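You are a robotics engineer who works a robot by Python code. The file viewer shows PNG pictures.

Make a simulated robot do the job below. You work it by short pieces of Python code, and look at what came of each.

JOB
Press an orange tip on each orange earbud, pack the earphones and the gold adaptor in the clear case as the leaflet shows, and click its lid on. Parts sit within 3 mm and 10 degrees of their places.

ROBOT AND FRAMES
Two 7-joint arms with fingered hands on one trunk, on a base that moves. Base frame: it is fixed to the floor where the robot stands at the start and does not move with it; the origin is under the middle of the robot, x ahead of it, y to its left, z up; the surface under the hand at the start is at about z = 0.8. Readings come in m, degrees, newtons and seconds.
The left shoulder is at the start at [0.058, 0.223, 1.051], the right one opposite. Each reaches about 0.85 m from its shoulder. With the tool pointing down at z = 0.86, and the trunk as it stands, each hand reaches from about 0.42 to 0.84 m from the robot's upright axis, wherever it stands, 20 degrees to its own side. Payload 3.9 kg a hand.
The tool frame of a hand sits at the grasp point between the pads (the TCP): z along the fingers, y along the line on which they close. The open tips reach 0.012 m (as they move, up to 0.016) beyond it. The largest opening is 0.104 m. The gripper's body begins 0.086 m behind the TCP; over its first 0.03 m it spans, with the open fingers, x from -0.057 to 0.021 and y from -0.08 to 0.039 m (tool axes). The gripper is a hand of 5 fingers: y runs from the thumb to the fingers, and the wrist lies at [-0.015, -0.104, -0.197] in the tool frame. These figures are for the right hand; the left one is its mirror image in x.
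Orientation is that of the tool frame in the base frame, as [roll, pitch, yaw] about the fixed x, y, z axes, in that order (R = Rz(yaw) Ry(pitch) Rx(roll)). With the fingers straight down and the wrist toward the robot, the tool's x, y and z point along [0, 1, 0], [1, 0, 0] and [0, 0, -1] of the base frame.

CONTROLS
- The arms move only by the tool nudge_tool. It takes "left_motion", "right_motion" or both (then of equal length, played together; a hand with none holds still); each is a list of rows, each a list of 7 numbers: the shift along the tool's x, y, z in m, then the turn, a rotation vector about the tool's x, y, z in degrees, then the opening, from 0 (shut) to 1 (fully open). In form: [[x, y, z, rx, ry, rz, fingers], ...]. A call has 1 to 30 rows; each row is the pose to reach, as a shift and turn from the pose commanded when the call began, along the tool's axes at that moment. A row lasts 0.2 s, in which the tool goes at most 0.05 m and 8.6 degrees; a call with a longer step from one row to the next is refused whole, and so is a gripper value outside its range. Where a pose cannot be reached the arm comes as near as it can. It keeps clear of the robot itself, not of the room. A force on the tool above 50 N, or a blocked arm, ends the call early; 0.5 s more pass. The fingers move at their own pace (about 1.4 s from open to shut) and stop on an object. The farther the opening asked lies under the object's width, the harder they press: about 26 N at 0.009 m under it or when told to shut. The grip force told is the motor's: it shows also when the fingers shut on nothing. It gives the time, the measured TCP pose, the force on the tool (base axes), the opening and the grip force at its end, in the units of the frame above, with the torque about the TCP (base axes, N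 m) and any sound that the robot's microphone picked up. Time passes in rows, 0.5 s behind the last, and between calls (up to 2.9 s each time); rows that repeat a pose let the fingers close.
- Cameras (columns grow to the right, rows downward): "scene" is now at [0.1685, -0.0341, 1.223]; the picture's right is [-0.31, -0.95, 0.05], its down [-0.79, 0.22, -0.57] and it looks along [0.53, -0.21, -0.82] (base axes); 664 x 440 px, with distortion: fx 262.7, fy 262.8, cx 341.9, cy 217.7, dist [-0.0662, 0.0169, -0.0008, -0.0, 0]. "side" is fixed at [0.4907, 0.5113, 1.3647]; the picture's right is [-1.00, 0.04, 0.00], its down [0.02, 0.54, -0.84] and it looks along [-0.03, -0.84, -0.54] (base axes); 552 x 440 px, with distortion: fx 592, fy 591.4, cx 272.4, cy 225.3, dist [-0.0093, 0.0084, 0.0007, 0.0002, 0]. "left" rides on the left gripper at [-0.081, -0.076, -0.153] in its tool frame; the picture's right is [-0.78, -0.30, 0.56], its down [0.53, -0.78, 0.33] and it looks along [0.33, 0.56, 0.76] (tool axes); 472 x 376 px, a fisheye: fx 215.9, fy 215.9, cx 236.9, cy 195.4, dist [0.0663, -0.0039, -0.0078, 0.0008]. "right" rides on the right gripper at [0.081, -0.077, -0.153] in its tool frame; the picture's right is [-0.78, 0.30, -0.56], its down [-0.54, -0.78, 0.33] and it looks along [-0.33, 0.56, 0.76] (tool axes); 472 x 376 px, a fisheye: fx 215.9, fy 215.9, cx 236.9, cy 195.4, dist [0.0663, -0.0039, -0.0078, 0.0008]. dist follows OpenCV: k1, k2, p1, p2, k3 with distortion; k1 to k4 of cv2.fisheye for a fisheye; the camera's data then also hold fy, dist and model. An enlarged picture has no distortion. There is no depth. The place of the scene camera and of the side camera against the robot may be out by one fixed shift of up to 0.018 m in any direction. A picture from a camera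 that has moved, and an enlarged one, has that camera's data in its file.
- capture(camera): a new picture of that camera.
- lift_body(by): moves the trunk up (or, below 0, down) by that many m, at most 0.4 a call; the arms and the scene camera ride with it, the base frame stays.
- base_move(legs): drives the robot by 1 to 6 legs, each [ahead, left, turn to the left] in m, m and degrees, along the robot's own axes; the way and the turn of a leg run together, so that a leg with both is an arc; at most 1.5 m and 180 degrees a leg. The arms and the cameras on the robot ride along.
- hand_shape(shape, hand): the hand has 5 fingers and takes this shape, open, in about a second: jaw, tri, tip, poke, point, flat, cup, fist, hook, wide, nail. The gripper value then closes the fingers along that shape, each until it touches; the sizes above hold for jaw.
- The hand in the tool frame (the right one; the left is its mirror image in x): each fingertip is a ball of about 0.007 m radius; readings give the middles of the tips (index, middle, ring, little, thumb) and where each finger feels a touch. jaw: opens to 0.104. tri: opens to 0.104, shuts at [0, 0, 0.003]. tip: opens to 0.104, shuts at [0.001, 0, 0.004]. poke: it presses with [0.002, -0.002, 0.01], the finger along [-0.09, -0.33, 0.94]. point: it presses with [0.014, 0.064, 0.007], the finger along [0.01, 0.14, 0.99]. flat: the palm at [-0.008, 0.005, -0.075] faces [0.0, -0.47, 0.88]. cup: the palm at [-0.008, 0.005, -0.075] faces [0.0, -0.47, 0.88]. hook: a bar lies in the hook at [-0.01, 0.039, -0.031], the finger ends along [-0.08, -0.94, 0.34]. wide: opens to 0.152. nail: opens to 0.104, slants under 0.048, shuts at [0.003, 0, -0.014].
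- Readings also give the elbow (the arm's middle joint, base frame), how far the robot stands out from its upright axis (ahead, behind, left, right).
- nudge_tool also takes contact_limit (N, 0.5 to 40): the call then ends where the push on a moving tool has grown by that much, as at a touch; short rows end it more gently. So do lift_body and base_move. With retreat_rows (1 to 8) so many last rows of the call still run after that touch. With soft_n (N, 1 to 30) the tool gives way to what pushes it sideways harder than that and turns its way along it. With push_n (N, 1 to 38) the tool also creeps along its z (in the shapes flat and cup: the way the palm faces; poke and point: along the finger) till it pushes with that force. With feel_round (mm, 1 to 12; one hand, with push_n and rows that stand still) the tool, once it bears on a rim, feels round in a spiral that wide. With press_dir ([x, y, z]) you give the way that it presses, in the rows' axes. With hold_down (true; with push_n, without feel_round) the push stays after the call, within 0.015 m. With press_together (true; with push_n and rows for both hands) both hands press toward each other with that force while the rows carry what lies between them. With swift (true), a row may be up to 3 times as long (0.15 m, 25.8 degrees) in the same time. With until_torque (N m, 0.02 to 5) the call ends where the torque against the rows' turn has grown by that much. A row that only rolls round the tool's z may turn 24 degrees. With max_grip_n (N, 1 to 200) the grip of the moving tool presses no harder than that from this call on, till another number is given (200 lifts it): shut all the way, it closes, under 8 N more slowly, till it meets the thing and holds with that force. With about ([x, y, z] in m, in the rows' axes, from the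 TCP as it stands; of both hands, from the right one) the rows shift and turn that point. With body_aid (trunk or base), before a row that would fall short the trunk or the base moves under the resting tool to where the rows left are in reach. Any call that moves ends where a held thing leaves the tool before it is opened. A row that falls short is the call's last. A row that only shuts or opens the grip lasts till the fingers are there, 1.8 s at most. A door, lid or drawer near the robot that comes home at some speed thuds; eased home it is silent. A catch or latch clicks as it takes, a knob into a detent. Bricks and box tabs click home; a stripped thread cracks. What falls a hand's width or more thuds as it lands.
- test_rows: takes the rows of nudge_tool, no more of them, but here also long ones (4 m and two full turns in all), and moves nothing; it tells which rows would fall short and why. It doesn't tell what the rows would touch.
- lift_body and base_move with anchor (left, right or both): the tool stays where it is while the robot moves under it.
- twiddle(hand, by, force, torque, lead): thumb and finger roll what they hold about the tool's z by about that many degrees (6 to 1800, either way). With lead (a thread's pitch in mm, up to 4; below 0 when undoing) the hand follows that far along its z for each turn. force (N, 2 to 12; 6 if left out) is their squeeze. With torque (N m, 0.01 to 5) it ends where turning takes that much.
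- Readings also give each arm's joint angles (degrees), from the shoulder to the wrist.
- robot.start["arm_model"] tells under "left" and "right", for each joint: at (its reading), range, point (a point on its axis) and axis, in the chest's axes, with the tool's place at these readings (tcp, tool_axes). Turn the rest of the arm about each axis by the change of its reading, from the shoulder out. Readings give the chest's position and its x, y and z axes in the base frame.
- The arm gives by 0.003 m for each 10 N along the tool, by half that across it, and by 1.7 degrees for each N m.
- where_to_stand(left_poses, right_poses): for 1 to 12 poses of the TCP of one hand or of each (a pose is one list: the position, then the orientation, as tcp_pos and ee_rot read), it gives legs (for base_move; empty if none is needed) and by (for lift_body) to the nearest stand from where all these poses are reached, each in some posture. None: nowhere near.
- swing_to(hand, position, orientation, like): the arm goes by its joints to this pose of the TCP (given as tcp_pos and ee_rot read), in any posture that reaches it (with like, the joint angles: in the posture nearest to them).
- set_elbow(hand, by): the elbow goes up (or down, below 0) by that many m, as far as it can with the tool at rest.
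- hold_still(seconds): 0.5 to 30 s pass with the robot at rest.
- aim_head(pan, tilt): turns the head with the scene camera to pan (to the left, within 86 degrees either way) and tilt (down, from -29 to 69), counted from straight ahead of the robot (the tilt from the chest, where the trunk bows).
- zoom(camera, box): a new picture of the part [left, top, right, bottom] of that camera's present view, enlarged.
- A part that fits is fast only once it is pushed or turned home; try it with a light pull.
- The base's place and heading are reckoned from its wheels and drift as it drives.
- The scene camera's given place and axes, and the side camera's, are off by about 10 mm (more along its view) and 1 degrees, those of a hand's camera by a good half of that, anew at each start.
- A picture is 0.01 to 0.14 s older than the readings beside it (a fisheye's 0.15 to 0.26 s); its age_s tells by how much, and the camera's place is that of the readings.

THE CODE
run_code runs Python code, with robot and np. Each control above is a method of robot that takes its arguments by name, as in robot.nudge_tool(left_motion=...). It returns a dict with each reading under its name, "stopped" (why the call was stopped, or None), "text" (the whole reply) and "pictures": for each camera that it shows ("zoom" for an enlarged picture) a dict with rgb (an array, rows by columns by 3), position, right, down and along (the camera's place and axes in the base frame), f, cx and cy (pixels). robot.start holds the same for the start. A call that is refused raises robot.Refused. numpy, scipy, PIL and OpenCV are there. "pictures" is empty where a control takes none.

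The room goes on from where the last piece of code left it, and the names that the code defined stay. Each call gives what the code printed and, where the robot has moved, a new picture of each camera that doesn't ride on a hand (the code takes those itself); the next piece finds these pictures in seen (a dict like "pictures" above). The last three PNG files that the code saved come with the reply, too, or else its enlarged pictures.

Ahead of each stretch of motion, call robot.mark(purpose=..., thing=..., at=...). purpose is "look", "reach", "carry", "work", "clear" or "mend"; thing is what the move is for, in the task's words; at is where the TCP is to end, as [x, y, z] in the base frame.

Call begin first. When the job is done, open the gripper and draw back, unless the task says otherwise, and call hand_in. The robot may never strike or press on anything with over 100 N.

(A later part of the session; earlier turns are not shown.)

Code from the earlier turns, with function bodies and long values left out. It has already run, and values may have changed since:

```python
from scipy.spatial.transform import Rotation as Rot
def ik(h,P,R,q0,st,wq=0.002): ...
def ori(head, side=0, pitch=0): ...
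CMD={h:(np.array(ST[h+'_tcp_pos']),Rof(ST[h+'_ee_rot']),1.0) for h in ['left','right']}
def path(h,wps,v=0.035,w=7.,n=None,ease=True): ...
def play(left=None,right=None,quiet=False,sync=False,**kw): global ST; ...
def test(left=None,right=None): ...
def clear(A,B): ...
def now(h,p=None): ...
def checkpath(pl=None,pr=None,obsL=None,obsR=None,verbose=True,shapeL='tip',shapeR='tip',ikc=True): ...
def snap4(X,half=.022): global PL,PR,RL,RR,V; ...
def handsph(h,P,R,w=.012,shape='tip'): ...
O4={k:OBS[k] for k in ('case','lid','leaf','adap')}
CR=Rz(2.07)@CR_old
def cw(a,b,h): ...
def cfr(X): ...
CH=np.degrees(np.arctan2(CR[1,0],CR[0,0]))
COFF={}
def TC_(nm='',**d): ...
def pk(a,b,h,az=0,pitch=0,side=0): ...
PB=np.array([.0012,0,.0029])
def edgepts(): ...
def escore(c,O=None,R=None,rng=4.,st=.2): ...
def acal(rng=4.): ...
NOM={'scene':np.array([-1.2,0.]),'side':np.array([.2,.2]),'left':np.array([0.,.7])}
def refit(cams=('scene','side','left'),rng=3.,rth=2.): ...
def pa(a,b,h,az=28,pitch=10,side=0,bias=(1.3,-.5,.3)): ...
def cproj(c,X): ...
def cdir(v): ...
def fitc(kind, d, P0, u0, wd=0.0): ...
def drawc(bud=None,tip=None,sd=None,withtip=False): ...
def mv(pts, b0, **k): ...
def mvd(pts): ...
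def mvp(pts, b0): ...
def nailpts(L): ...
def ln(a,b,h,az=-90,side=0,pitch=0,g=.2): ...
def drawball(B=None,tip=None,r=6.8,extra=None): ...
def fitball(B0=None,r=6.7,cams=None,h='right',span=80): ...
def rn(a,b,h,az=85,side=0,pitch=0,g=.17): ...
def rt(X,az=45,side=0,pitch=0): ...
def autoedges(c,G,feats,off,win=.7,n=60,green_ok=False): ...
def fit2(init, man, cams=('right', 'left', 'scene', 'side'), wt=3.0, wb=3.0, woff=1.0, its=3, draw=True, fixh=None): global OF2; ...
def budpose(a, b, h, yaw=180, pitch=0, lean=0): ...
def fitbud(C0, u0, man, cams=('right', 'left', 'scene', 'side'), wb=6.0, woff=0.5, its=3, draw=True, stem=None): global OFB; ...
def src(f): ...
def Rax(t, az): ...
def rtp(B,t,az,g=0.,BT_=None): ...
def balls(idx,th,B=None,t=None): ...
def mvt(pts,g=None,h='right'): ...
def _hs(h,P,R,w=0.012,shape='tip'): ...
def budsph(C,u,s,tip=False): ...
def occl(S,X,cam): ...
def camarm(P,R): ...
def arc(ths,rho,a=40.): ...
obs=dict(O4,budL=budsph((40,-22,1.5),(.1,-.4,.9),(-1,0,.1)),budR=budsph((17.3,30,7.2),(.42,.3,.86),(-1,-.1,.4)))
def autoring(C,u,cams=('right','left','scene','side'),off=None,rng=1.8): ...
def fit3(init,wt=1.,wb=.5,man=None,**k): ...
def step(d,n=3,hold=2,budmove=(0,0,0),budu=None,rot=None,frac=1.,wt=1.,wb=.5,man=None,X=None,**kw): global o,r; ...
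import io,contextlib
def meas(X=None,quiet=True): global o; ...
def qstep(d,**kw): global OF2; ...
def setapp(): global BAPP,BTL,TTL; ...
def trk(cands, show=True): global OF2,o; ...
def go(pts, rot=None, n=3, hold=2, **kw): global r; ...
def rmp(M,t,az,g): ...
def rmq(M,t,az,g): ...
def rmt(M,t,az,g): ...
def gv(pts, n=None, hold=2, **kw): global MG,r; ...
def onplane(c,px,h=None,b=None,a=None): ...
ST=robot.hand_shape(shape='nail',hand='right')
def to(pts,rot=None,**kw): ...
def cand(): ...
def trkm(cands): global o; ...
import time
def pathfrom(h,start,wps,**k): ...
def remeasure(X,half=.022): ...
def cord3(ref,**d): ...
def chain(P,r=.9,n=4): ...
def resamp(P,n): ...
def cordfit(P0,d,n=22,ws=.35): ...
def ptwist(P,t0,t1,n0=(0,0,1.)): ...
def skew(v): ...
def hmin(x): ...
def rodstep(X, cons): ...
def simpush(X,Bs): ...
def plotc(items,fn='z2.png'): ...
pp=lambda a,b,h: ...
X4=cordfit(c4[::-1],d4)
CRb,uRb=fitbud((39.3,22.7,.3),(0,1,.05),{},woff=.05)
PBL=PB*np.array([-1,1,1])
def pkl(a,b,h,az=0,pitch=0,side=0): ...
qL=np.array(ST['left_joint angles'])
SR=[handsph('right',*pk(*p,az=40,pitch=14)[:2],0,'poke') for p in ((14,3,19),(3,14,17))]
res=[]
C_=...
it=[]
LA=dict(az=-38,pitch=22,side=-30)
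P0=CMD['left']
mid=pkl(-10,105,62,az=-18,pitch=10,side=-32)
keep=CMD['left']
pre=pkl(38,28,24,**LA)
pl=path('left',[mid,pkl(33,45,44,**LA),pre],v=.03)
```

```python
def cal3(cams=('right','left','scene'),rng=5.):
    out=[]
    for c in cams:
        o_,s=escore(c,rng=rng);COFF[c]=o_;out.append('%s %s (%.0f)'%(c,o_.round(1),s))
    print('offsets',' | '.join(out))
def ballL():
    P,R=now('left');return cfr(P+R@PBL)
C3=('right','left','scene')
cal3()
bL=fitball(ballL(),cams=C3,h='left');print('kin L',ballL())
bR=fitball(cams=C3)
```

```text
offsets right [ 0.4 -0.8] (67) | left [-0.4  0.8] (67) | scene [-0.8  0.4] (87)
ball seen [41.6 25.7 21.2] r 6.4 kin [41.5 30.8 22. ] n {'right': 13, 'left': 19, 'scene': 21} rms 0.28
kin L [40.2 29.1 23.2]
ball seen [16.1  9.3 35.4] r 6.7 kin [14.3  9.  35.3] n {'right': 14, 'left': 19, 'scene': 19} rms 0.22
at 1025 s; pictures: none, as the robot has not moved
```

```python
def mvl(pts,b0):
    P,R,g=CMD['left'];return [(P+CR@(np.array(p,float)-b0)*1e-3,R,g) for p in pts]
wl=mvl([(40,26.3,18.5),(39,26.5,16),(38.8,26.5,14.4),(38.8,26.5,13.4)],bL)
wr_=mv([(15,7.5,31),(14,5.8,27),(13.2,4.6,24),(12.6,4.2,22)],bR)
checkpath(pl=wl,pr=wr_,obsL=O4,obsR=O4,shapeL='poke',shapeR='poke')
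robot.mark(purpose="work",thing="hold the right earbud down, fold its cord over the hank",at=wr_[-1][0].round(4).tolist())
r=play(left=wl+[wl[-1]]*2,right=wr_+[wr_[-1]]*2,contact_limit=2.5)
def look3(X,half):
    with contextlib.redirect_stdout(io.StringIO()): snap4(cw(15,5,0),.05)
    cal3(rng=4.)
    with contextlib.redirect_stdout(io.StringIO()): snap4(X,half)
look3(cw(20,15,8),.03)
bL=fitball((38.8,26.5,13.4),cams=C3,h='left');bR=fitball(cams=C3)
```

```text
4 rows {'l-case': (8.6, 3), 'l-lid': (77.7, 3), 'l-leaf': (28.3, 3), 'l-adap': (45.8, 3), 'l-low': (21.8, 3), 'l-ikerr': (-0.0, 3), 'l-margin': (23.5, 0), 'l-tab': (100.0, 0), 'r-case': (31.4, 3), 'r-lid': (118.5, 3), 'r-leaf': (63.8, 3), 'r-adap': (186.0, 0), 'r-low': (27.4, 3), 'r-ikerr': (-0.0, 3), 'r-margin': (18.4, 3), 'r-tab': (164.0, 3), 'hands': (16.8, 0)} {'left': [83, 1, -84, 72, 75, -27, 31], 'right': [79, 82, -77, 126, 59, -40, 33]}
left [ 0.518  -0.2612  0.8375] [158.1  30.   34.7] dev mm [ 1.6 -0.2 -0.7] deg 0.1 F [0.1, -0.2, 0.0] w 0.0 g 0.0
    q [ 80   1 -80  73  73 -30  30] idx [-0.0027, 0.0002, 0.0035] th [-0.0066, -0.0034, -0.0414]
right [ 0.4846 -0.2811  0.844 ] [165.7   0.  112.8] dev mm [ 0.9 -0.2 -1.6] deg 0.3 F [-0.1, 0.1, 0.3] w 0.0 g 0.1
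    q [ 106   82 -105  126   57  -37   37] idx [0.0012, 0.001, 0.0026] th [0.0062, -0.0026, -0.041]
  > left_mean force: [-0.19, -0.16, 0.19]
  > right_mean force: [0.0, -0.04, -0.22]
  > left joints allow a turn about the tool's z of: [0.0, -90.0]
  > right joints allow a turn about the tool's z of: [130.0, -10.0]
offsets right [ 0.4 -1.8] (65) | left [1.8 1.6] (74) | scene [-1.   0.2] (77)
ball seen [38.5 26.  15.3] r 6.5 kin [38.  29.1 13.7] n {'right': 7, 'left': 10, 'scene': 4} rms 0.20
ball seen [12.4  4.2 21.9] r 6.6 kin [11.2  4.7 22.3] n {'right': 18, 'left': 18, 'scene': 19} rms 0.18
at 1027 s; pictures: scene, side, z0.png, z1.png
```

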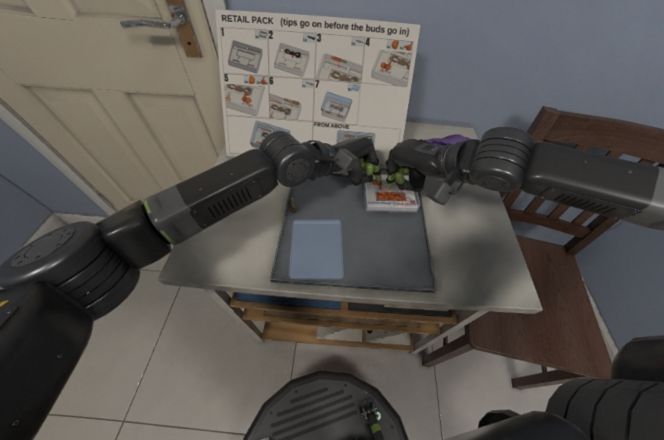

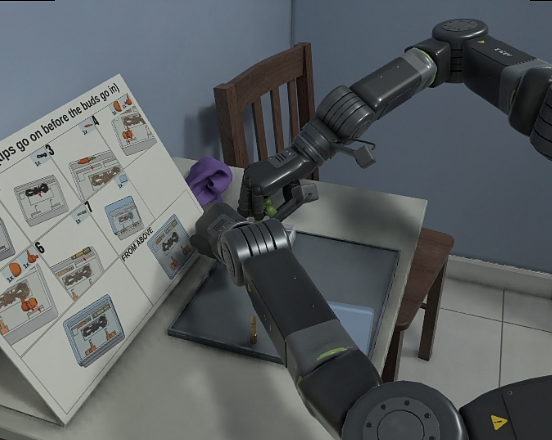

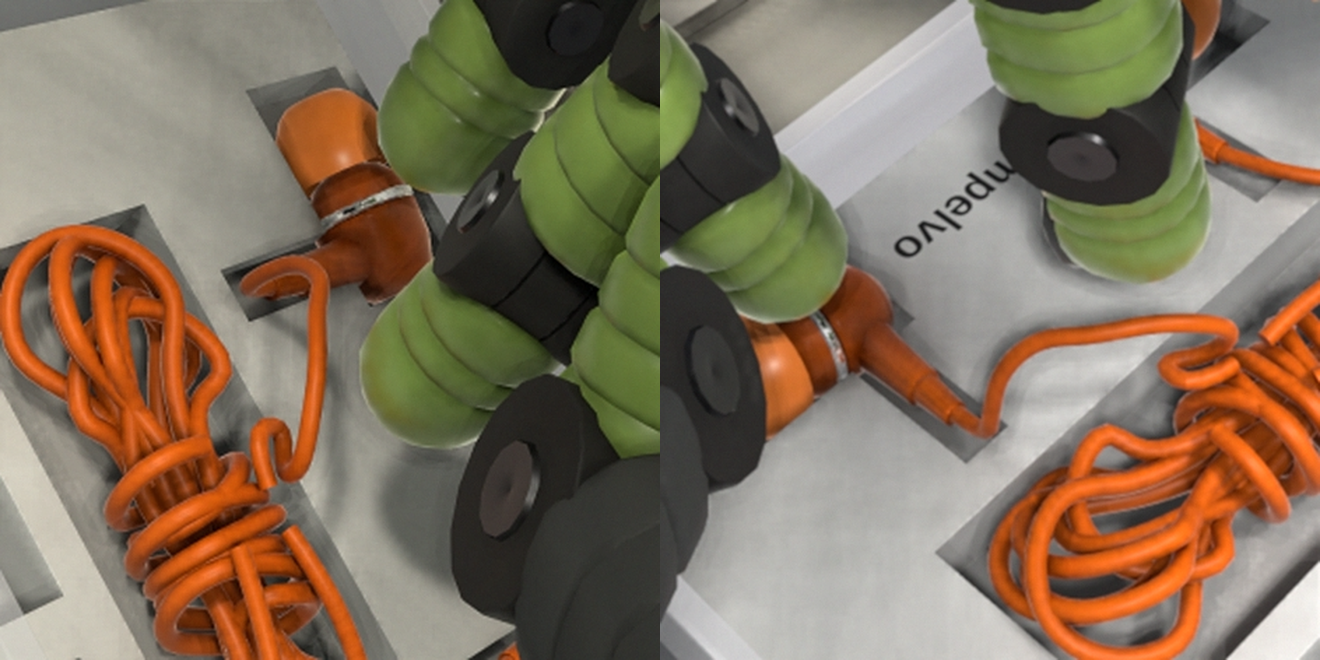

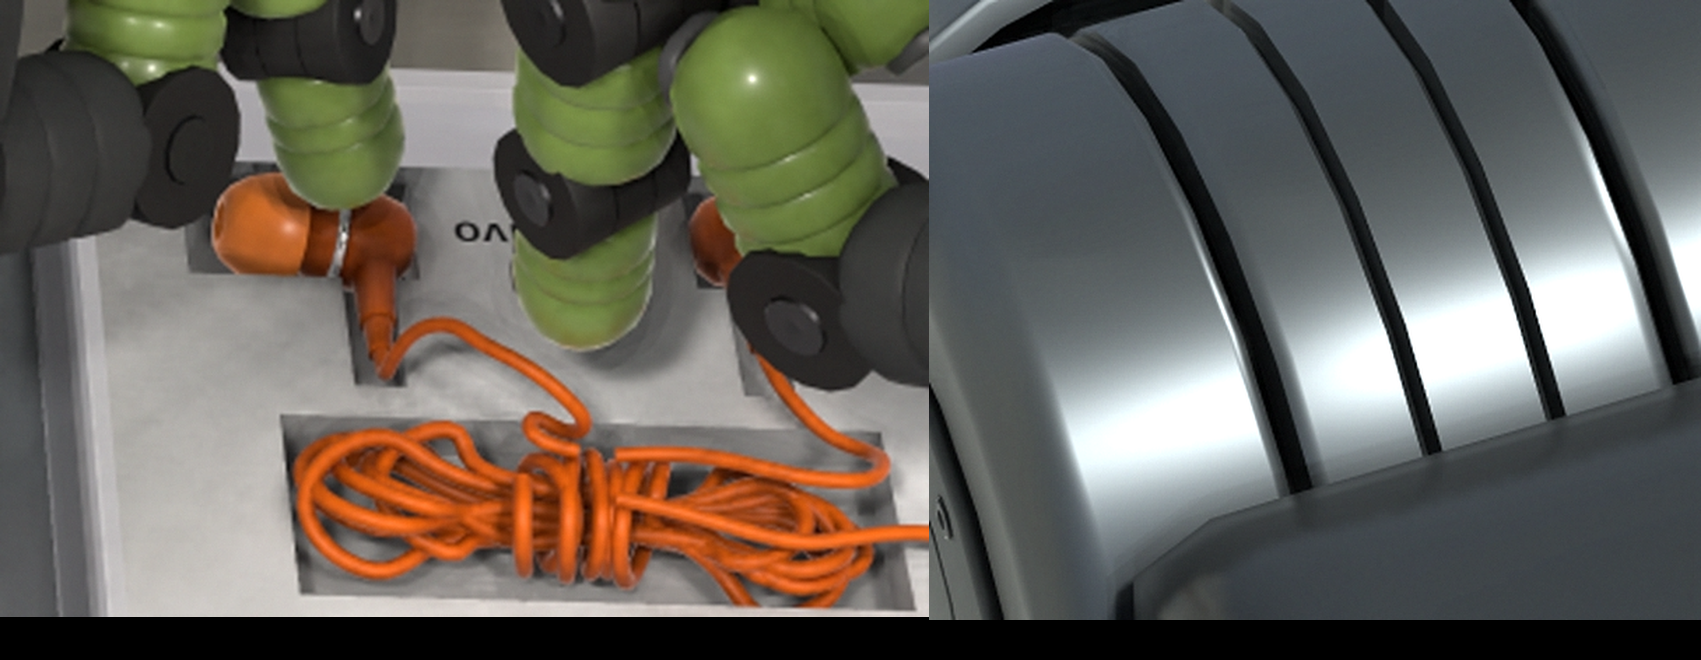

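```python
wl=mvl([(38.6,26.3,14),(38.6,26.4,13.0)],bL)
wr_=mv([(11.8,4.7,21.2),(11.2,5.2,20.5),(10,6.2,19.8),(8.5,8,19.4),(7,9.7,18.9),(5.7,11.2,18.2)],bR)
r=play(left=wl+[wl[-1]]*6,right=wr_+[wr_[-1]]*2,contact_limit=3,sync=False) if False else play(left=wl+[wl[-1]]*6,right=wr_+[wr_[-1]]*2,contact_limit=3)
look3(cw(16,14,7),.03)
bL=fitball((38.6,26.4,13.),cams=C3,h='left');bR=fitball(cams=C3)
```

```text
left [ 0.5179 -0.2606  0.8352] [158.2  30.   34.7] dev mm [ 1.2  0.1 -0.7] deg 0.2 F [-0.3, -0.5, -0.1] w 0.0 g 0.1
    q [ 80   1 -80  73  73 -30  29] idx [-0.0027, 0.0002, 0.0035] th [-0.0066, -0.0034, -0.0414]
right [ 0.4794 -0.2735  0.8406] [165.7   0.  112.9] dev mm [ 0.  -1.2 -1.3] deg 0.3 F [-0.1, -0.2, 0.1] w 0.0 g 0.0
    q [ 105   82 -105  128   54  -37   40] idx [0.0012, 0.001, 0.0026] th [0.0062, -0.0026, -0.041]
  > left_mean force: [0.14, -0.03, 0.02]
  > right_mean force: [-0.12, -0.34, -0.67]
  > left joints allow a turn about the tool's z of: [0.0, -90.0]
  > right joints allow a turn about the tool's z of: [130.0, -10.0]
offsets right [ 0.8 -0.8] (57) | left [-1.4  0.6] (66) | scene [-1.   0.2] (70)
ball seen [38.5 26.9 14. ] r 6.7 kin [39.5 31.7 13.1] n {'right': 0, 'left': 7, 'scene': 4} rms 0.12
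ball seen [ 5.6 10.3 18.5] r 6.6 kin [ 4.2  9.7 18.6] n {'right': 2, 'left': 7, 'scene': 5} rms 0.14
at 1029 s; pictures: scene, side, z0.png, z1.png
```

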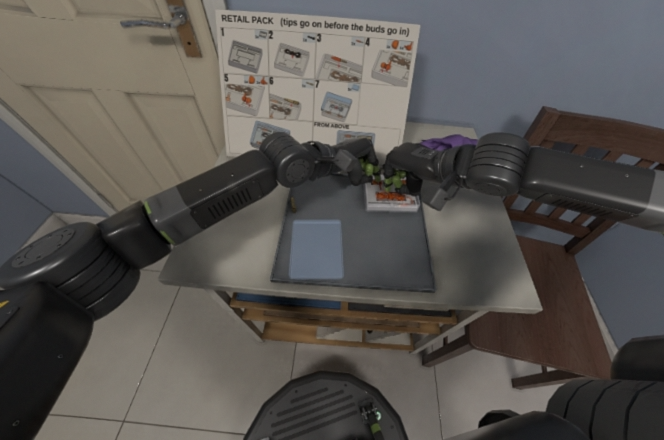

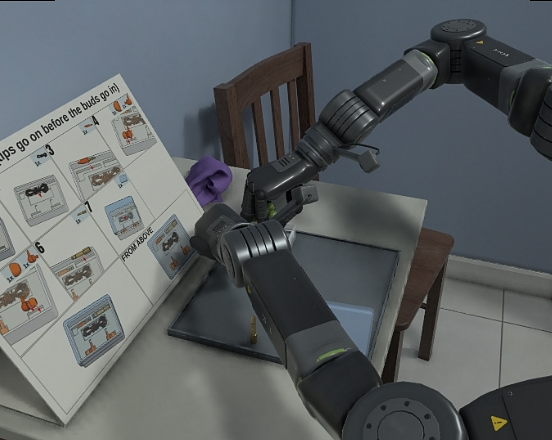

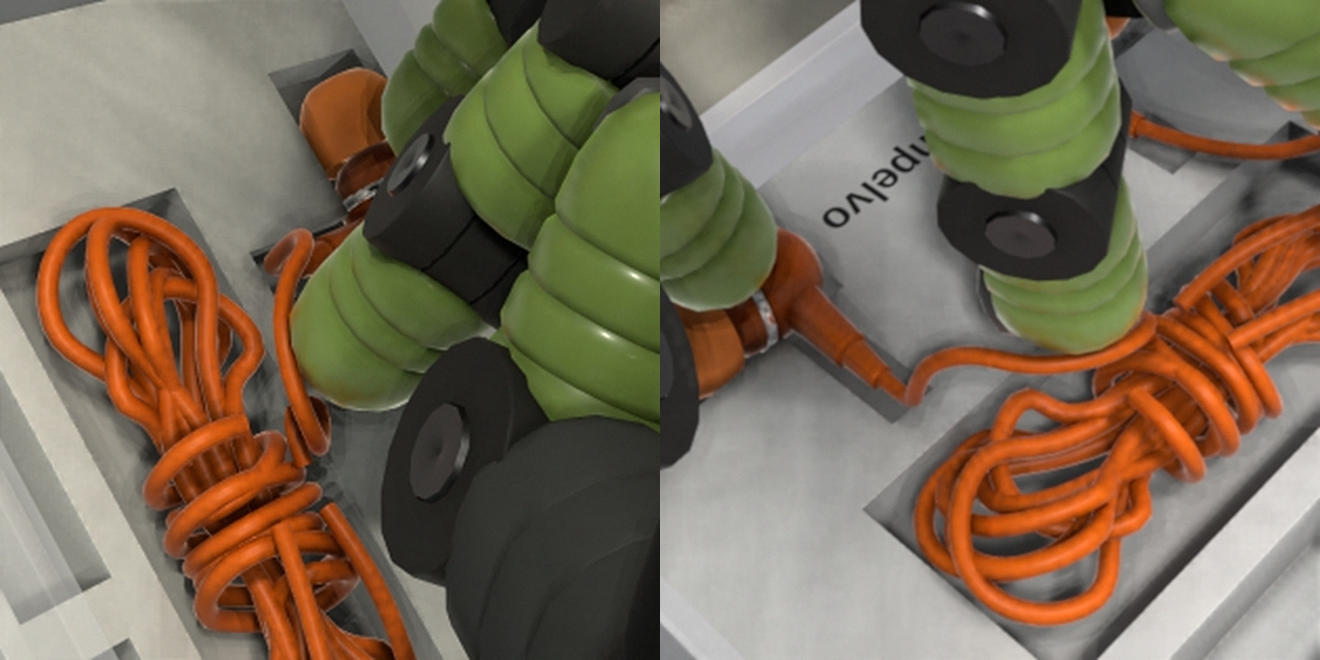

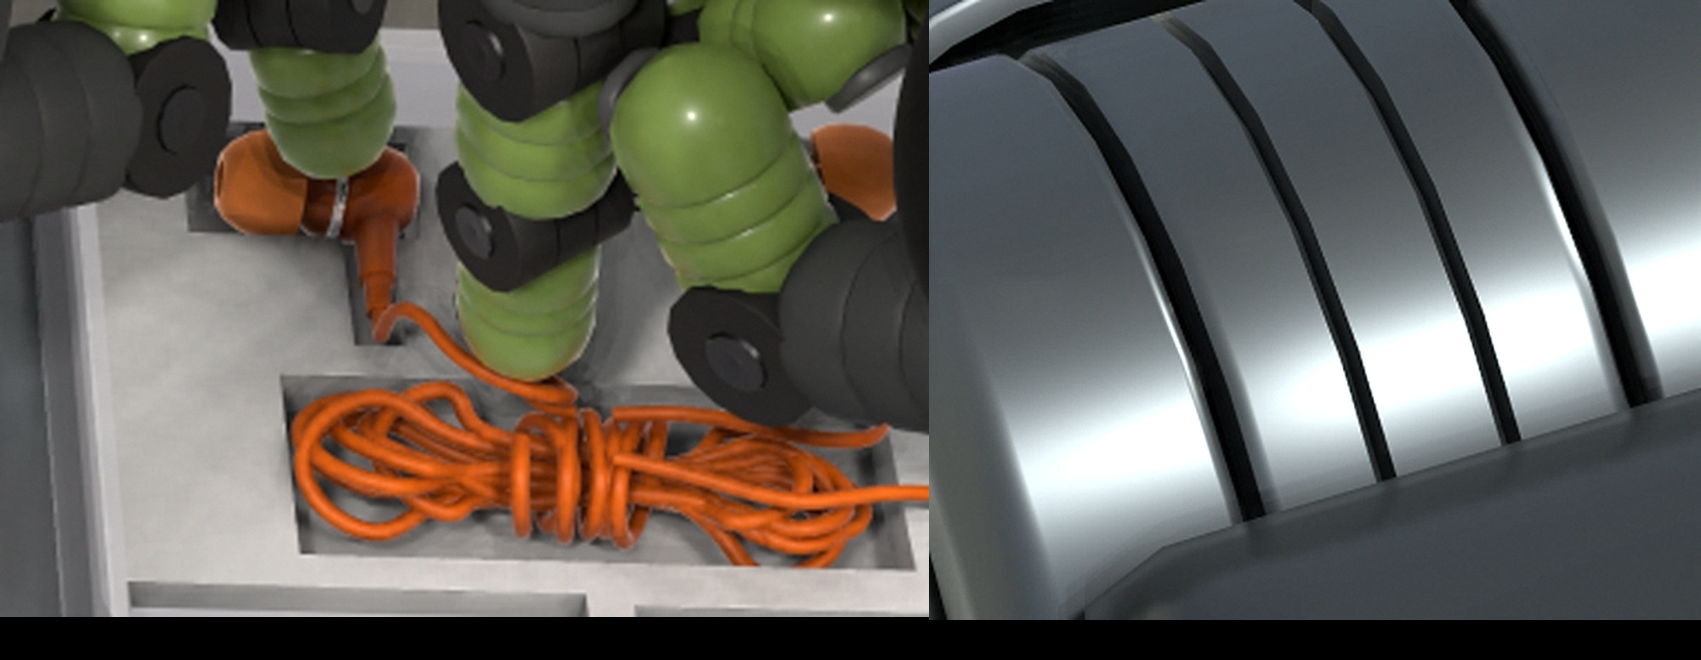

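```python
d5=dict(left=[(886,385),(903,397),(912,398),(915,382),(928,364),(948,356),(975,358),(1010,363),(1050,366),(1085,363),(1115,353),(1138,340),(1148,325)],
 scene=[(378,315),(380,337),(388,322),(402,311),(420,315),(440,335),(462,358),(488,376),(515,388),(545,395),(565,398),(570,390)],
 right=[(285,262),(270,266),(275,252),(290,239),(303,236),(300,255),(288,282),(283,315),(287,355),(295,395),(307,425),(318,450)])
c5=cord3('left',**d5)
wr_=mv([(4.5,12,17.7),(3.5,13.6,16.9),(2.7,14.9,16.0)],bR)
r=play(right=wr_+[wr_[-1]]*2,contact_limit=2.2)
look3(cw(12,14,7),.03)
bR=fitball(cams=C3)
```

```text
(886, 385) [22.2 19.7 -3. ] 0.09
(903, 397) [17.4 21.7  1.4] 0.25
(912, 398) [16.1 21.7  2.4] 0.05
(915, 382) [15.9 21.1  4.4] 0.13
(928, 364) [14.2 20.7  8.2] 0.05
(948, 356) [11.3 20.7 11.8] 0.21
(975, 358) [ 7.6 20.8 14.8] 0.27
(1010, 363) [ 6.3 17.8 12.4] 0.37
(1050, 366) [ 0.7 18.5 17.4] 0.33
(1085, 363) [-3.6 18.8 21.8] 0.04
(1115, 353) [-1.2 12.3 14.8] 0.21
(1138, 340) [-1.1  9.  13.4] 0.05
(1148, 325) [ 0.5  5.6 11. ] 0.07
right [ 0.4776 -0.2668  0.8389] [165.7   0.  112.9] dev mm [-0.4  0.2 -0.5] deg 0.3 F [-0.6, -0.1, 0.5] w 0.0 g 0.2
    q [ 105   81 -105  128   52  -38   43] idx [0.0012, 0.001, 0.0026] th [0.0062, -0.0026, -0.041]
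  > left_mean force: [-0.16, 0.21, 0.54]
  > right_mean force: [-0.21, -0.44, 0.04]
  > right joints allow a turn about the tool's z of: [130.0, -10.0]
offsets right [ 1.4 -1.8] (50) | left [-1.8  1. ] (57) | scene [-0.8  0.4] (66)
ball seen [ 4.5 15.7 14.9] r 6.7 kin [ 1.7 15.2 16.9] n {'right': 4, 'left': 0, 'scene': 0} rms 0.03
at 1030 s; pictures: scene, side, z0.png, z1.png
```

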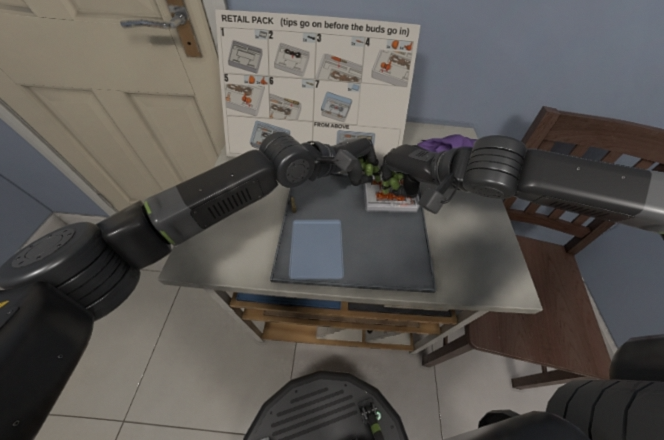

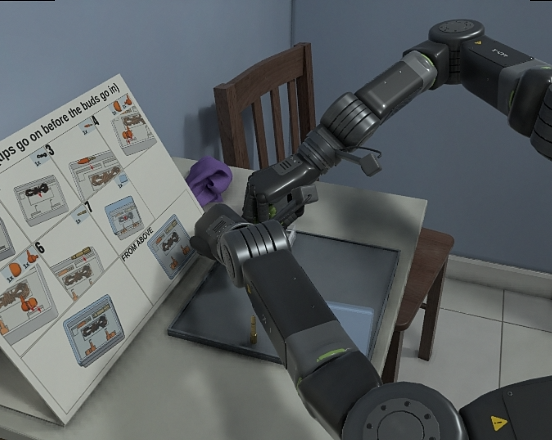

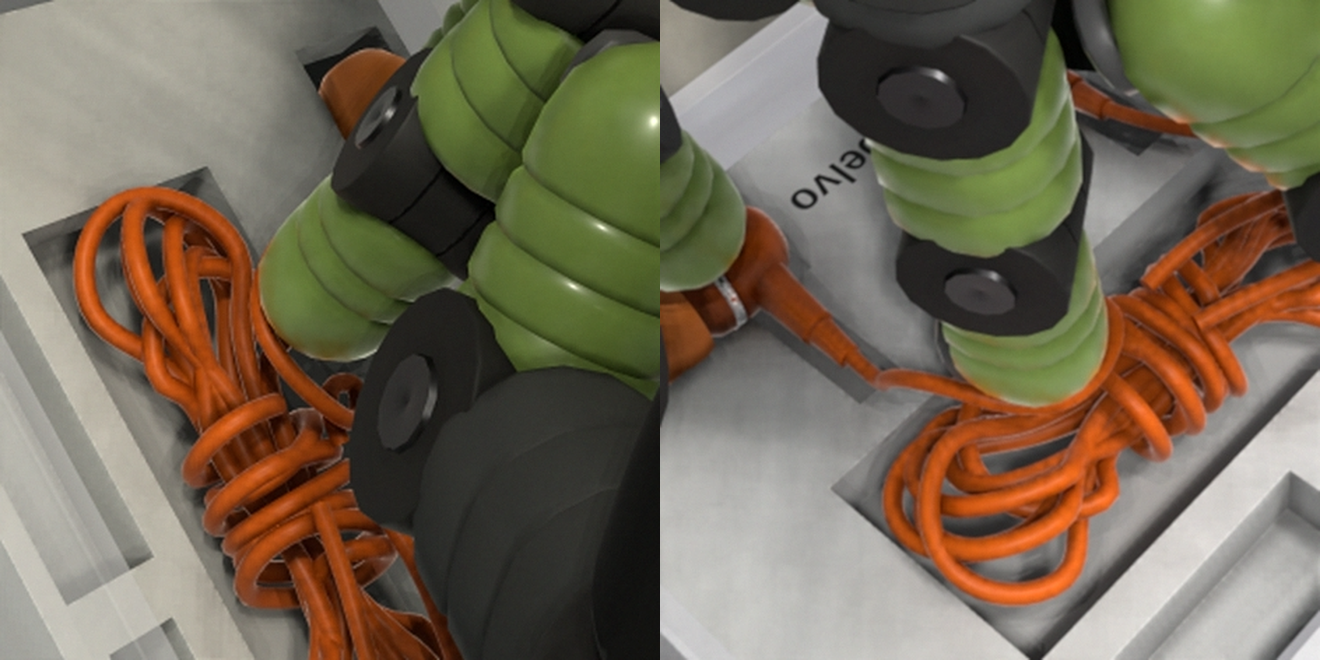

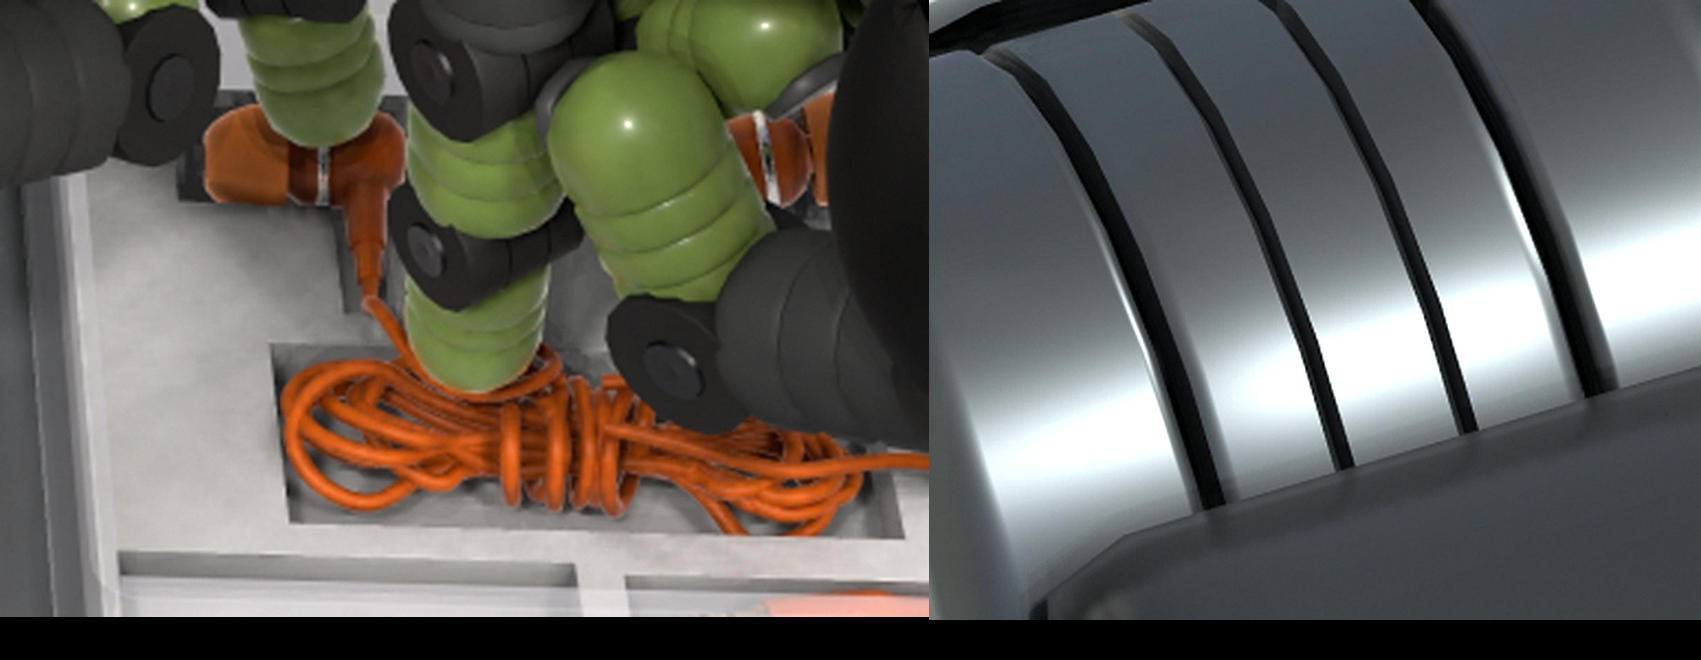

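```python
wr_=mvd([(-.5,.3,-.9),(-.9,.5,-1.7),(-.9,.5,-1.7),(0,0,.5),(2,-1.5,5),(5,-5,12),(8,-10,19)])
r=play(right=wr_+[wr_[-1]]*2,contact_limit=2.5)
look3(cw(12,8,5),.034)
```

```text
right [ 0.4837 -0.2802  0.8574] [165.7   0.  112.8] dev mm [ 1.1 -1.2 -1. ] deg 0.3 F [0.2, -0.4, -0.3] w 0.0 g 0.1
    q [ 107   82 -103  127   60  -39   36] idx [0.0029, 0.0, 0.0031] th [0.0062, -0.0026, -0.041]
  > left_mean force: [-0.04, 0.02, -0.3]
  > right_mean force: [0.27, -0.06, 0.01]
  > right joints allow a turn about the tool's z of: [130.0, -200.0]
offsets right [ 0.2 -2.2] (69) | left [-1.4  0.6] (77) | scene [-1.   0.4] (77)
at 1032 s; pictures: scene, side, z0.png, z1.png
```

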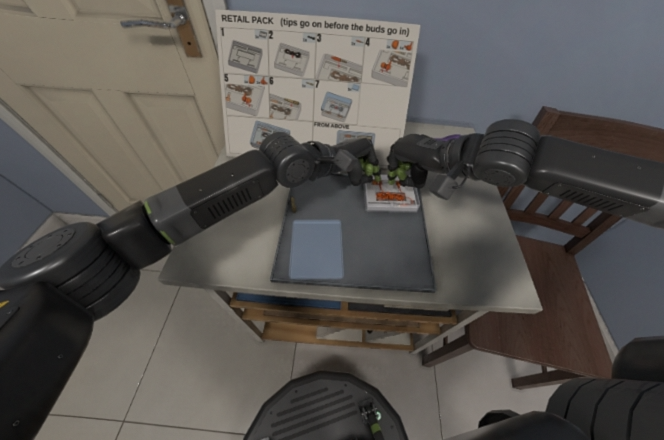

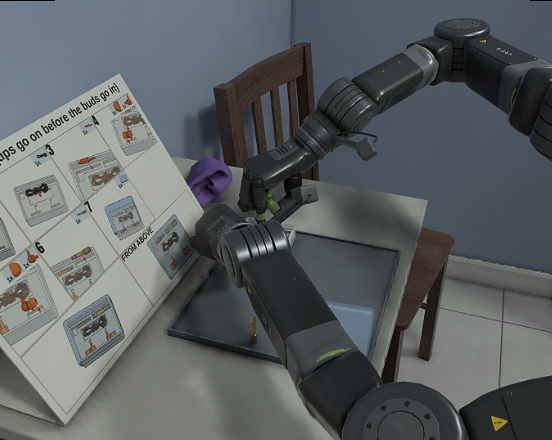

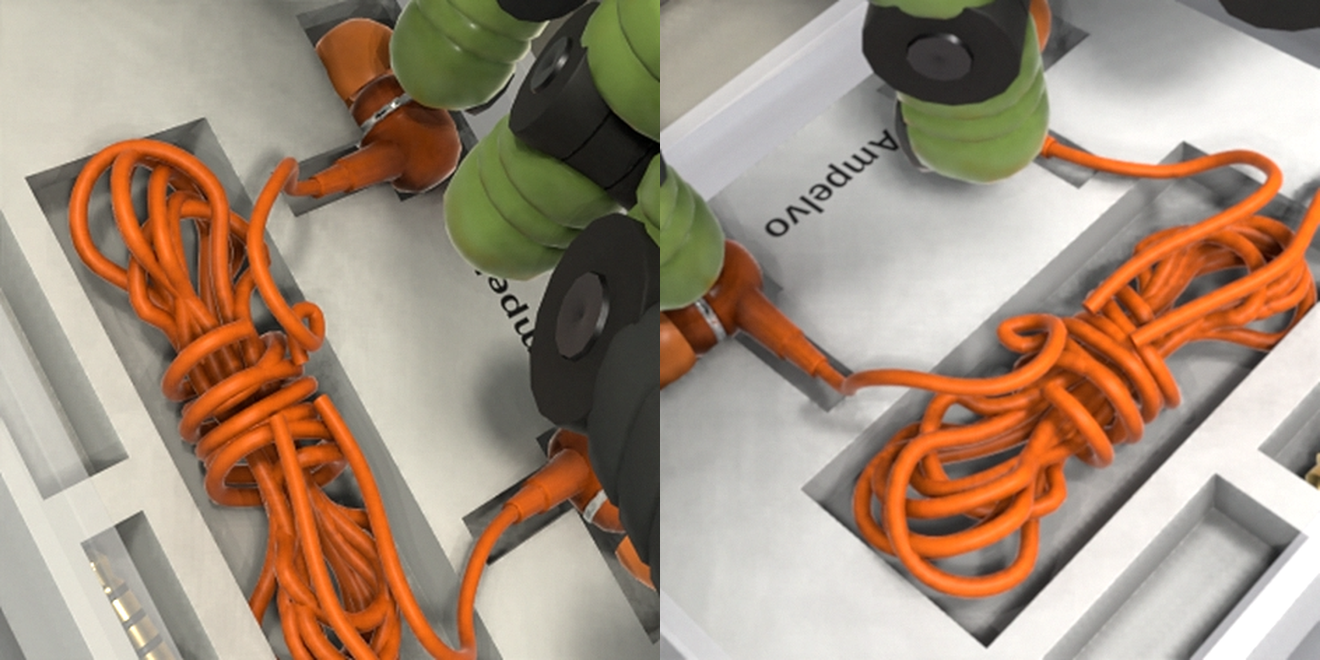

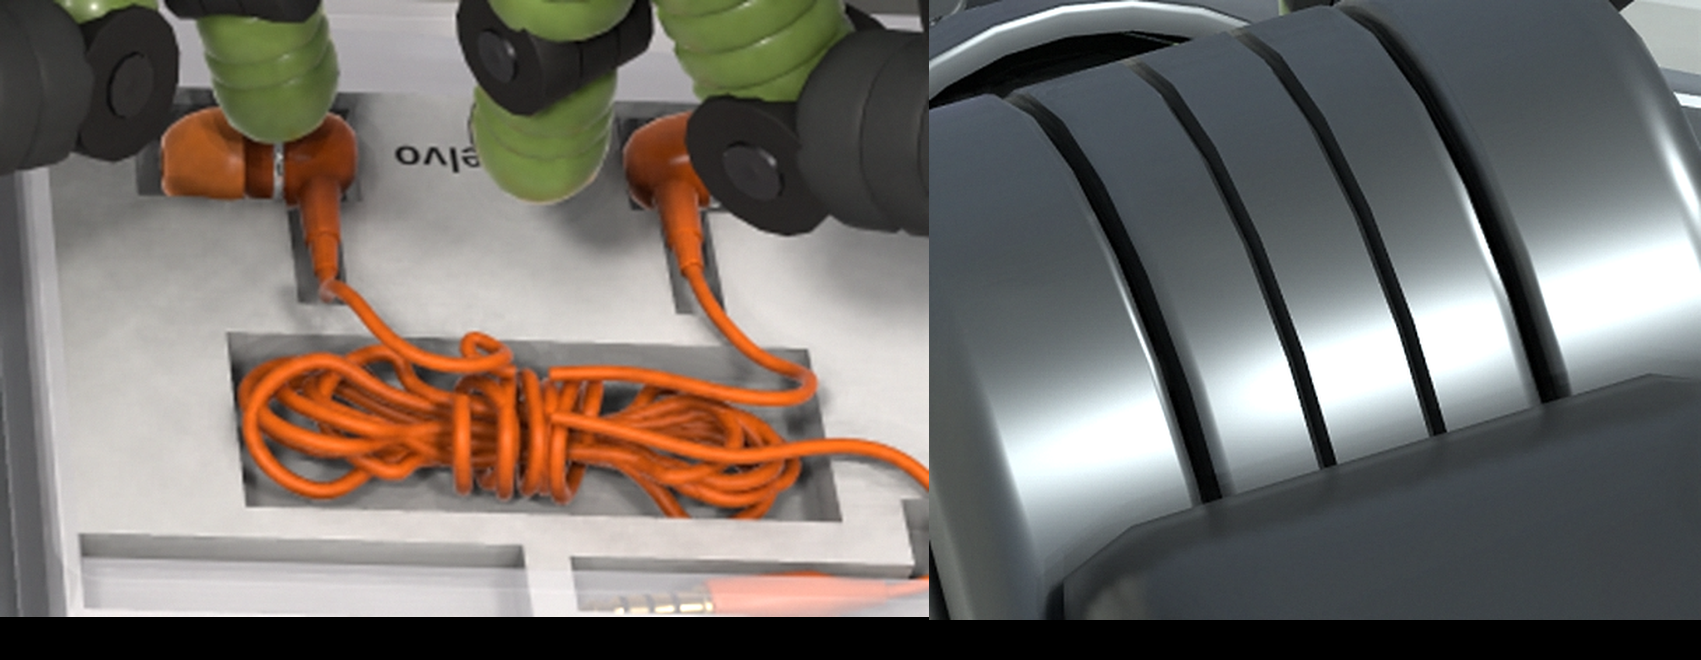

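```python
d6=dict(scene=[(327,275),(327,294),(332,286),(345,293),(360,311),(378,333),(398,351),(420,360),(448,364),(475,364),(497,361),(507,355),(497,346),(480,337),(468,342),(470,355)],
 left=[(822,369),(840,385),(848,388),(856,381),(880,376),(910,378),(945,384),(980,386),(1010,382),(1035,371),(1051,352),(1057,334),(1048,322),(1028,322),(1009,326),(1005,338)],
 right=[(318,184),(298,189),(289,180),(291,163),(280,172),(268,195),(258,225),(257,255),(265,285),(283,313),(300,334),(311,344),(317,332),(316,316),(307,308),(296,314)])
c6=cord3('right',**d6)
X6=cordfit(c6[::-1],d6,n=16);print(X6.round(1))
rootL=TC_('L root',right=(322,400),left=(1091,307),scene=(552,375));rootP=TC_('plug root',right=(278,421),left=(1136,339),scene=(553,417))
dl=dict(scene=[(692,268),(712,305),(738,340),(770,360),(800,370),(811,383),(800,396),(770,400),(725,392),(670,379),(610,374),(552,375)],left=[(1048,147),(1085,158),(1125,169),(1165,172),(1205,163),(1235,156),(1262,163),(1274,180),(1262,200),(1230,218),(1185,236),(1140,262),(1091,307)],right=[(511,513),(490,540),(474,580),(468,620),(467,650),(455,657),(430,638),(408,605),(392,560),(372,500),(348,450),(322,400)])
cl_=cord3('left',**dl)
```

```text
(318, 184) [21.1 20.5  1.4] 0.66
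(298, 189) [18.5 20.8  1. ] 0.14
(289, 180) [14.9 21.5  4.2] 0.11
(291, 163) [13.  22.5  7.8] 0.26
(280, 172) [ 7.2 21.2 11.8] 0.13
(268, 195) [ 4.4 19.4 11.6] 0.05
(258, 225) [ 1.8 17.1 11. ] 0.07
(257, 255) [ 0.7 14.4 10. ] 0.10
(265, 285) [-1.8 11.1 11.8] 0.16
(283, 313) [-0.9  7.9 11. ] 0.13
(300, 334) [1.2 5.5 9.4] 0.06
(311, 344) [3.1 4.2 8. ] 0.07
(317, 332) [4.7 5.1 7.8] 0.31
(316, 316) [6.2 6.7 7.2] 0.18
(307, 308) [5.3 7.7 7.6] 0.12
(296, 314) [-0.5  7.1 12.2] 0.54
[[-2.5  9.6 13.2]
 [-0.6  9.  10. ]
 [ 2.6  8.3  7.7]
 [ 5.9  7.2  7.3]
 [ 4.3  4.8  8. ]
 [ 1.2  5.1  9.6]
 [-1.   8.2 11.1]
 [-1.5 12.1 11.5]
 [ 0.2 15.6 11.3]
 [ 3.  18.4 11.4]
 [ 6.5 20.6 11.6]
 [10.  21.9 10.4]
 [12.7 22.1  7.7]
 [14.8 21.8  4.4]
 [17.4 21.1  1.6]
 [21.2 20.4  0.7]]
L root [ 1.5 -1.1  7. ] [-0.1  0.  -0.  -0.2 -0.1  0.1]
plug root [-4.3 -0.8  6.7] [-0.1 -0.1 -0.1 -0.1  0.1  0.1]
(1048, 147) [ 23.4 -21.2   0.6] 0.20
(1085, 158) [ 18.5 -22.1   1.2] 0.16
(1125, 169) [ 14.6 -24.6   0. ] 0.12
(1165, 172) [ 11.8 -28.6  -1.8] 0.43
(1205, 163) [  6. -28.   4.] 0.48
(1235, 156) [  3.  -29.2   6.2] 0.21
(1262, 163) [ -1.  -28.1   8.6] 0.16
(1274, 180) [ -4.9 -24.2  11.6] 0.11
(1262, 200) [ -6.8 -18.9  14.2] 0.11
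(1230, 218) [ -5.6 -14.9  14. ] 0.05
(1185, 236) [ -2.2 -12.1  11. ] 0.09
(1140, 262) [ 0.8 -8.4  8. ] 0.16
(1091, 307) [ 1.5 -1.   6.8] 0.36
at 1032 s; pictures: none, as the robot has not moved
```

```python
dh=dict(scene=[(440,400),(400,385),(350,365),(310,360),(275,375),(255,410),(260,445),(285,478),(320,492),(350,485),(375,462)],left=[(1030,425),(990,432),(950,438),(915,455),(897,490),(898,530),(918,565),(955,587),(995,585),(1022,560),(1030,520)],right=[(218,310),(221,250),(216,200),(195,168),(160,148),(120,150),(92,170),(76,210),(83,248),(103,270),(128,283)])
ch=cord3('right',**dh)
obs['arch']=chain(X6[2:])
SL=handsph('left',*CMD['left'][:2],0,'poke')
for p in ((-4,27,14.5),(-4,24,14.5),(-3,39.5,9)):
  for az,pi,sd in ((40,14,0),(40,14,15),(20,14,15),(60,14,10),(20,18,25)):
    q=pk(*p,az=az,pitch=pi,side=sd);S=handsph('right',q[0],q[1],0,'poke');qq,e1,e2,m=ik('right',q[0],q[1],np.array(ST['right_joint angles']),ST)
    print(p,az,pi,sd,'hands',clear(S,SL)[0],'arch',clear(S,obs['arch'])[0],'case',clear(S,obs['case'])[0],'margin %.0f'%m)
```

```text
(218, 310) [-1.3 12.   3. ] 1.56
(221, 250) [-0.2 16.9  6.6] 0.73
(216, 200) [ 1.  21.6  8.2] 0.14
(195, 168) [ 3.1 26.2  5.2] 0.22
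(160, 148) [ 1.  29.7  4.4] 0.17
(120, 150) [-2.5 31.3  2.8] 0.42
(92, 170) [-6.1 30.6  1.8] 0.47
(76, 210) [-9.3 27.5  0.6] 0.27
(83, 248) [-8.4 24.3 -2.4] 0.52
(103, 270) [-7.5 21.4 -2.4] 0.16
(128, 283) [-6.4 18.9 -1.2] 0.12
(-4, 27, 14.5) 40 14 0 hands 8.6 arch 4.6 case 16.3 margin 15
(-4, 27, 14.5) 40 14 15 hands 8.7 arch 4.6 case 16.4 margin 22
(-4, 27, 14.5) 20 14 15 hands 13.7 arch 4.4 case 16.9 margin 12
(-4, 27, 14.5) 60 14 10 hands 1.6 arch 4.6 case 15.9 margin 31
(-4, 27, 14.5) 20 18 25 hands 17.7 arch 4.4 case 16.7 margin 13
(-4, 24, 14.5) 40 14 0 hands 10.8 arch 2.4 case 16.3 margin 15
(-4, 24, 14.5) 40 14 15 hands 10.4 arch 2.5 case 16.4 margin 22
(-4, 24, 14.5) 20 14 15 hands 16.4 arch 2.2 case 16.9 margin 12
(-4, 24, 14.5) 60 14 10 hands 3.8 arch 2.6 case 15.9 margin 31
(-4, 24, 14.5) 20 18 25 hands 20.4 arch 2.2 case 16.7 margin 13
(-3, 39.5, 9) 40 14 0 hands -2.5 arch 14.4 case 5.7 margin 16
(-3, 39.5, 9) 40 14 15 hands -1.5 arch 13.5 case 6.2 margin 22
(-3, 39.5, 9) 20 14 15 hands 1.1 arch 13.2 case 6.1 margin 13
(-3, 39.5, 9) 60 14 10 hands -6.8 arch 14.1 case 6.5 margin 31
(-3, 39.5, 9) 20 18 25 hands 6.3 arch 9.5 case 6.2 margin 13
at 1032 s; pictures: none, as the robot has not moved
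```

```python
b0=np.array([38.5,26.7,13.7])
wl=mvl([(38.5,26.7,15.5),(38,27.5,20),(28,33,24),(14,39,22),(3,42,17),(-1.5,42.5,12)],b0)
fin=mvl([(-2,37,8)],b0)
o6={k:obs[k] for k in ('case','lid','leaf','adap','arch')}
eL=b0-cfr(CMD['left'][0]+CMD['left'][1]@PBL);print('left offset',eL)
sh=lambda W:[(P+CR@eL*1e-3,R,g) for P,R,g in W]
checkpath(pl=sh(wl+fin),obsL=o6,shapeL='poke',shapeR='poke')
S=handsph('left',*sh(fin)[0][:2],0,'poke');print(clear(S,obs['case']),clear(S[4:],obs['case']))
```

```text
left offset [ 3.2 -2.5 -0.3]
7 rows {'l-case': (5.5, 5), 'l-lid': (43.8, 6), 'l-leaf': (25.1, 0), 'l-adap': (36.9, 6), 'l-arch': (9.4, 6), 'l-low': (13.6, 6), 'l-ikerr': (-0.0, 6), 'l-margin': (22.9, 0), 'l-tab': (83.0, 6), 'hands': (18.4, 2)} {'left': [78, 6, -82, 84, 62, -30, 41], 'right': [107, 82, -103, 127, 60, -39, 36]}
(np.float64(7.6), 31, 386) (np.float64(7.6), 27, 386)
at 1032 s; pictures: none, as the robot has not moved
```

```python
robot.mark(purpose="mend",thing="hank, to centre it in its pocket",at=wl[-1][0].round(4).tolist())
r=play(left=wl+[wl[-1]]*2,contact_limit=3)
look3(cw(14,24,5),.034)
bL=fitball((-1.5,42.5,12),cams=C3,h='left')
CRb,uRb=fitbud((38.8,22.3,.2),(0,1,.05),{},cams=C3,woff=.05)
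```

```text
left [ 0.4851 -0.2341  0.8345] [158.2  30.   34.7] dev mm [ 1.8 -0.5  0.3] deg 0.2 F [-0.1, -0.8, 0.5] w 0.0 g 0.1
    q [ 79   7 -81  86  62 -31  41] idx [-0.0027, 0.0002, 0.0035] th [-0.0066, -0.0034, -0.0414]
  > left_mean force: [-0.27, 0.29, -0.01]
  > right_mean force: [0.31, 0.16, 0.14]
  > left joints allow a turn about the tool's z of: [0.0, -120.0]
offsets right [ 0.4 -2. ] (70) | left [0.  1.2] (58) | scene [-1.   0.4] (74)
ball seen [-2.4 42.9 12.9] r 6.5 kin [-0.8 46.6 10.8] n {'right': 14, 'left': 13, 'scene': 15} rms 0.18
n {'right': 64, 'left': 23, 'scene': 45} med 0.39 off [[0.2, -2.0], [0.0, 1.2], [-1.0, 0.4]]
bud [38.3 22.3  1. ] axis [ 0.186  0.96  -0.211] elev -12.2 yaw 11.0 dome centre [40.1 31.6 -1.1]
at 1035 s; pictures: scene, side, z0.png, z1.png, z2.png
```

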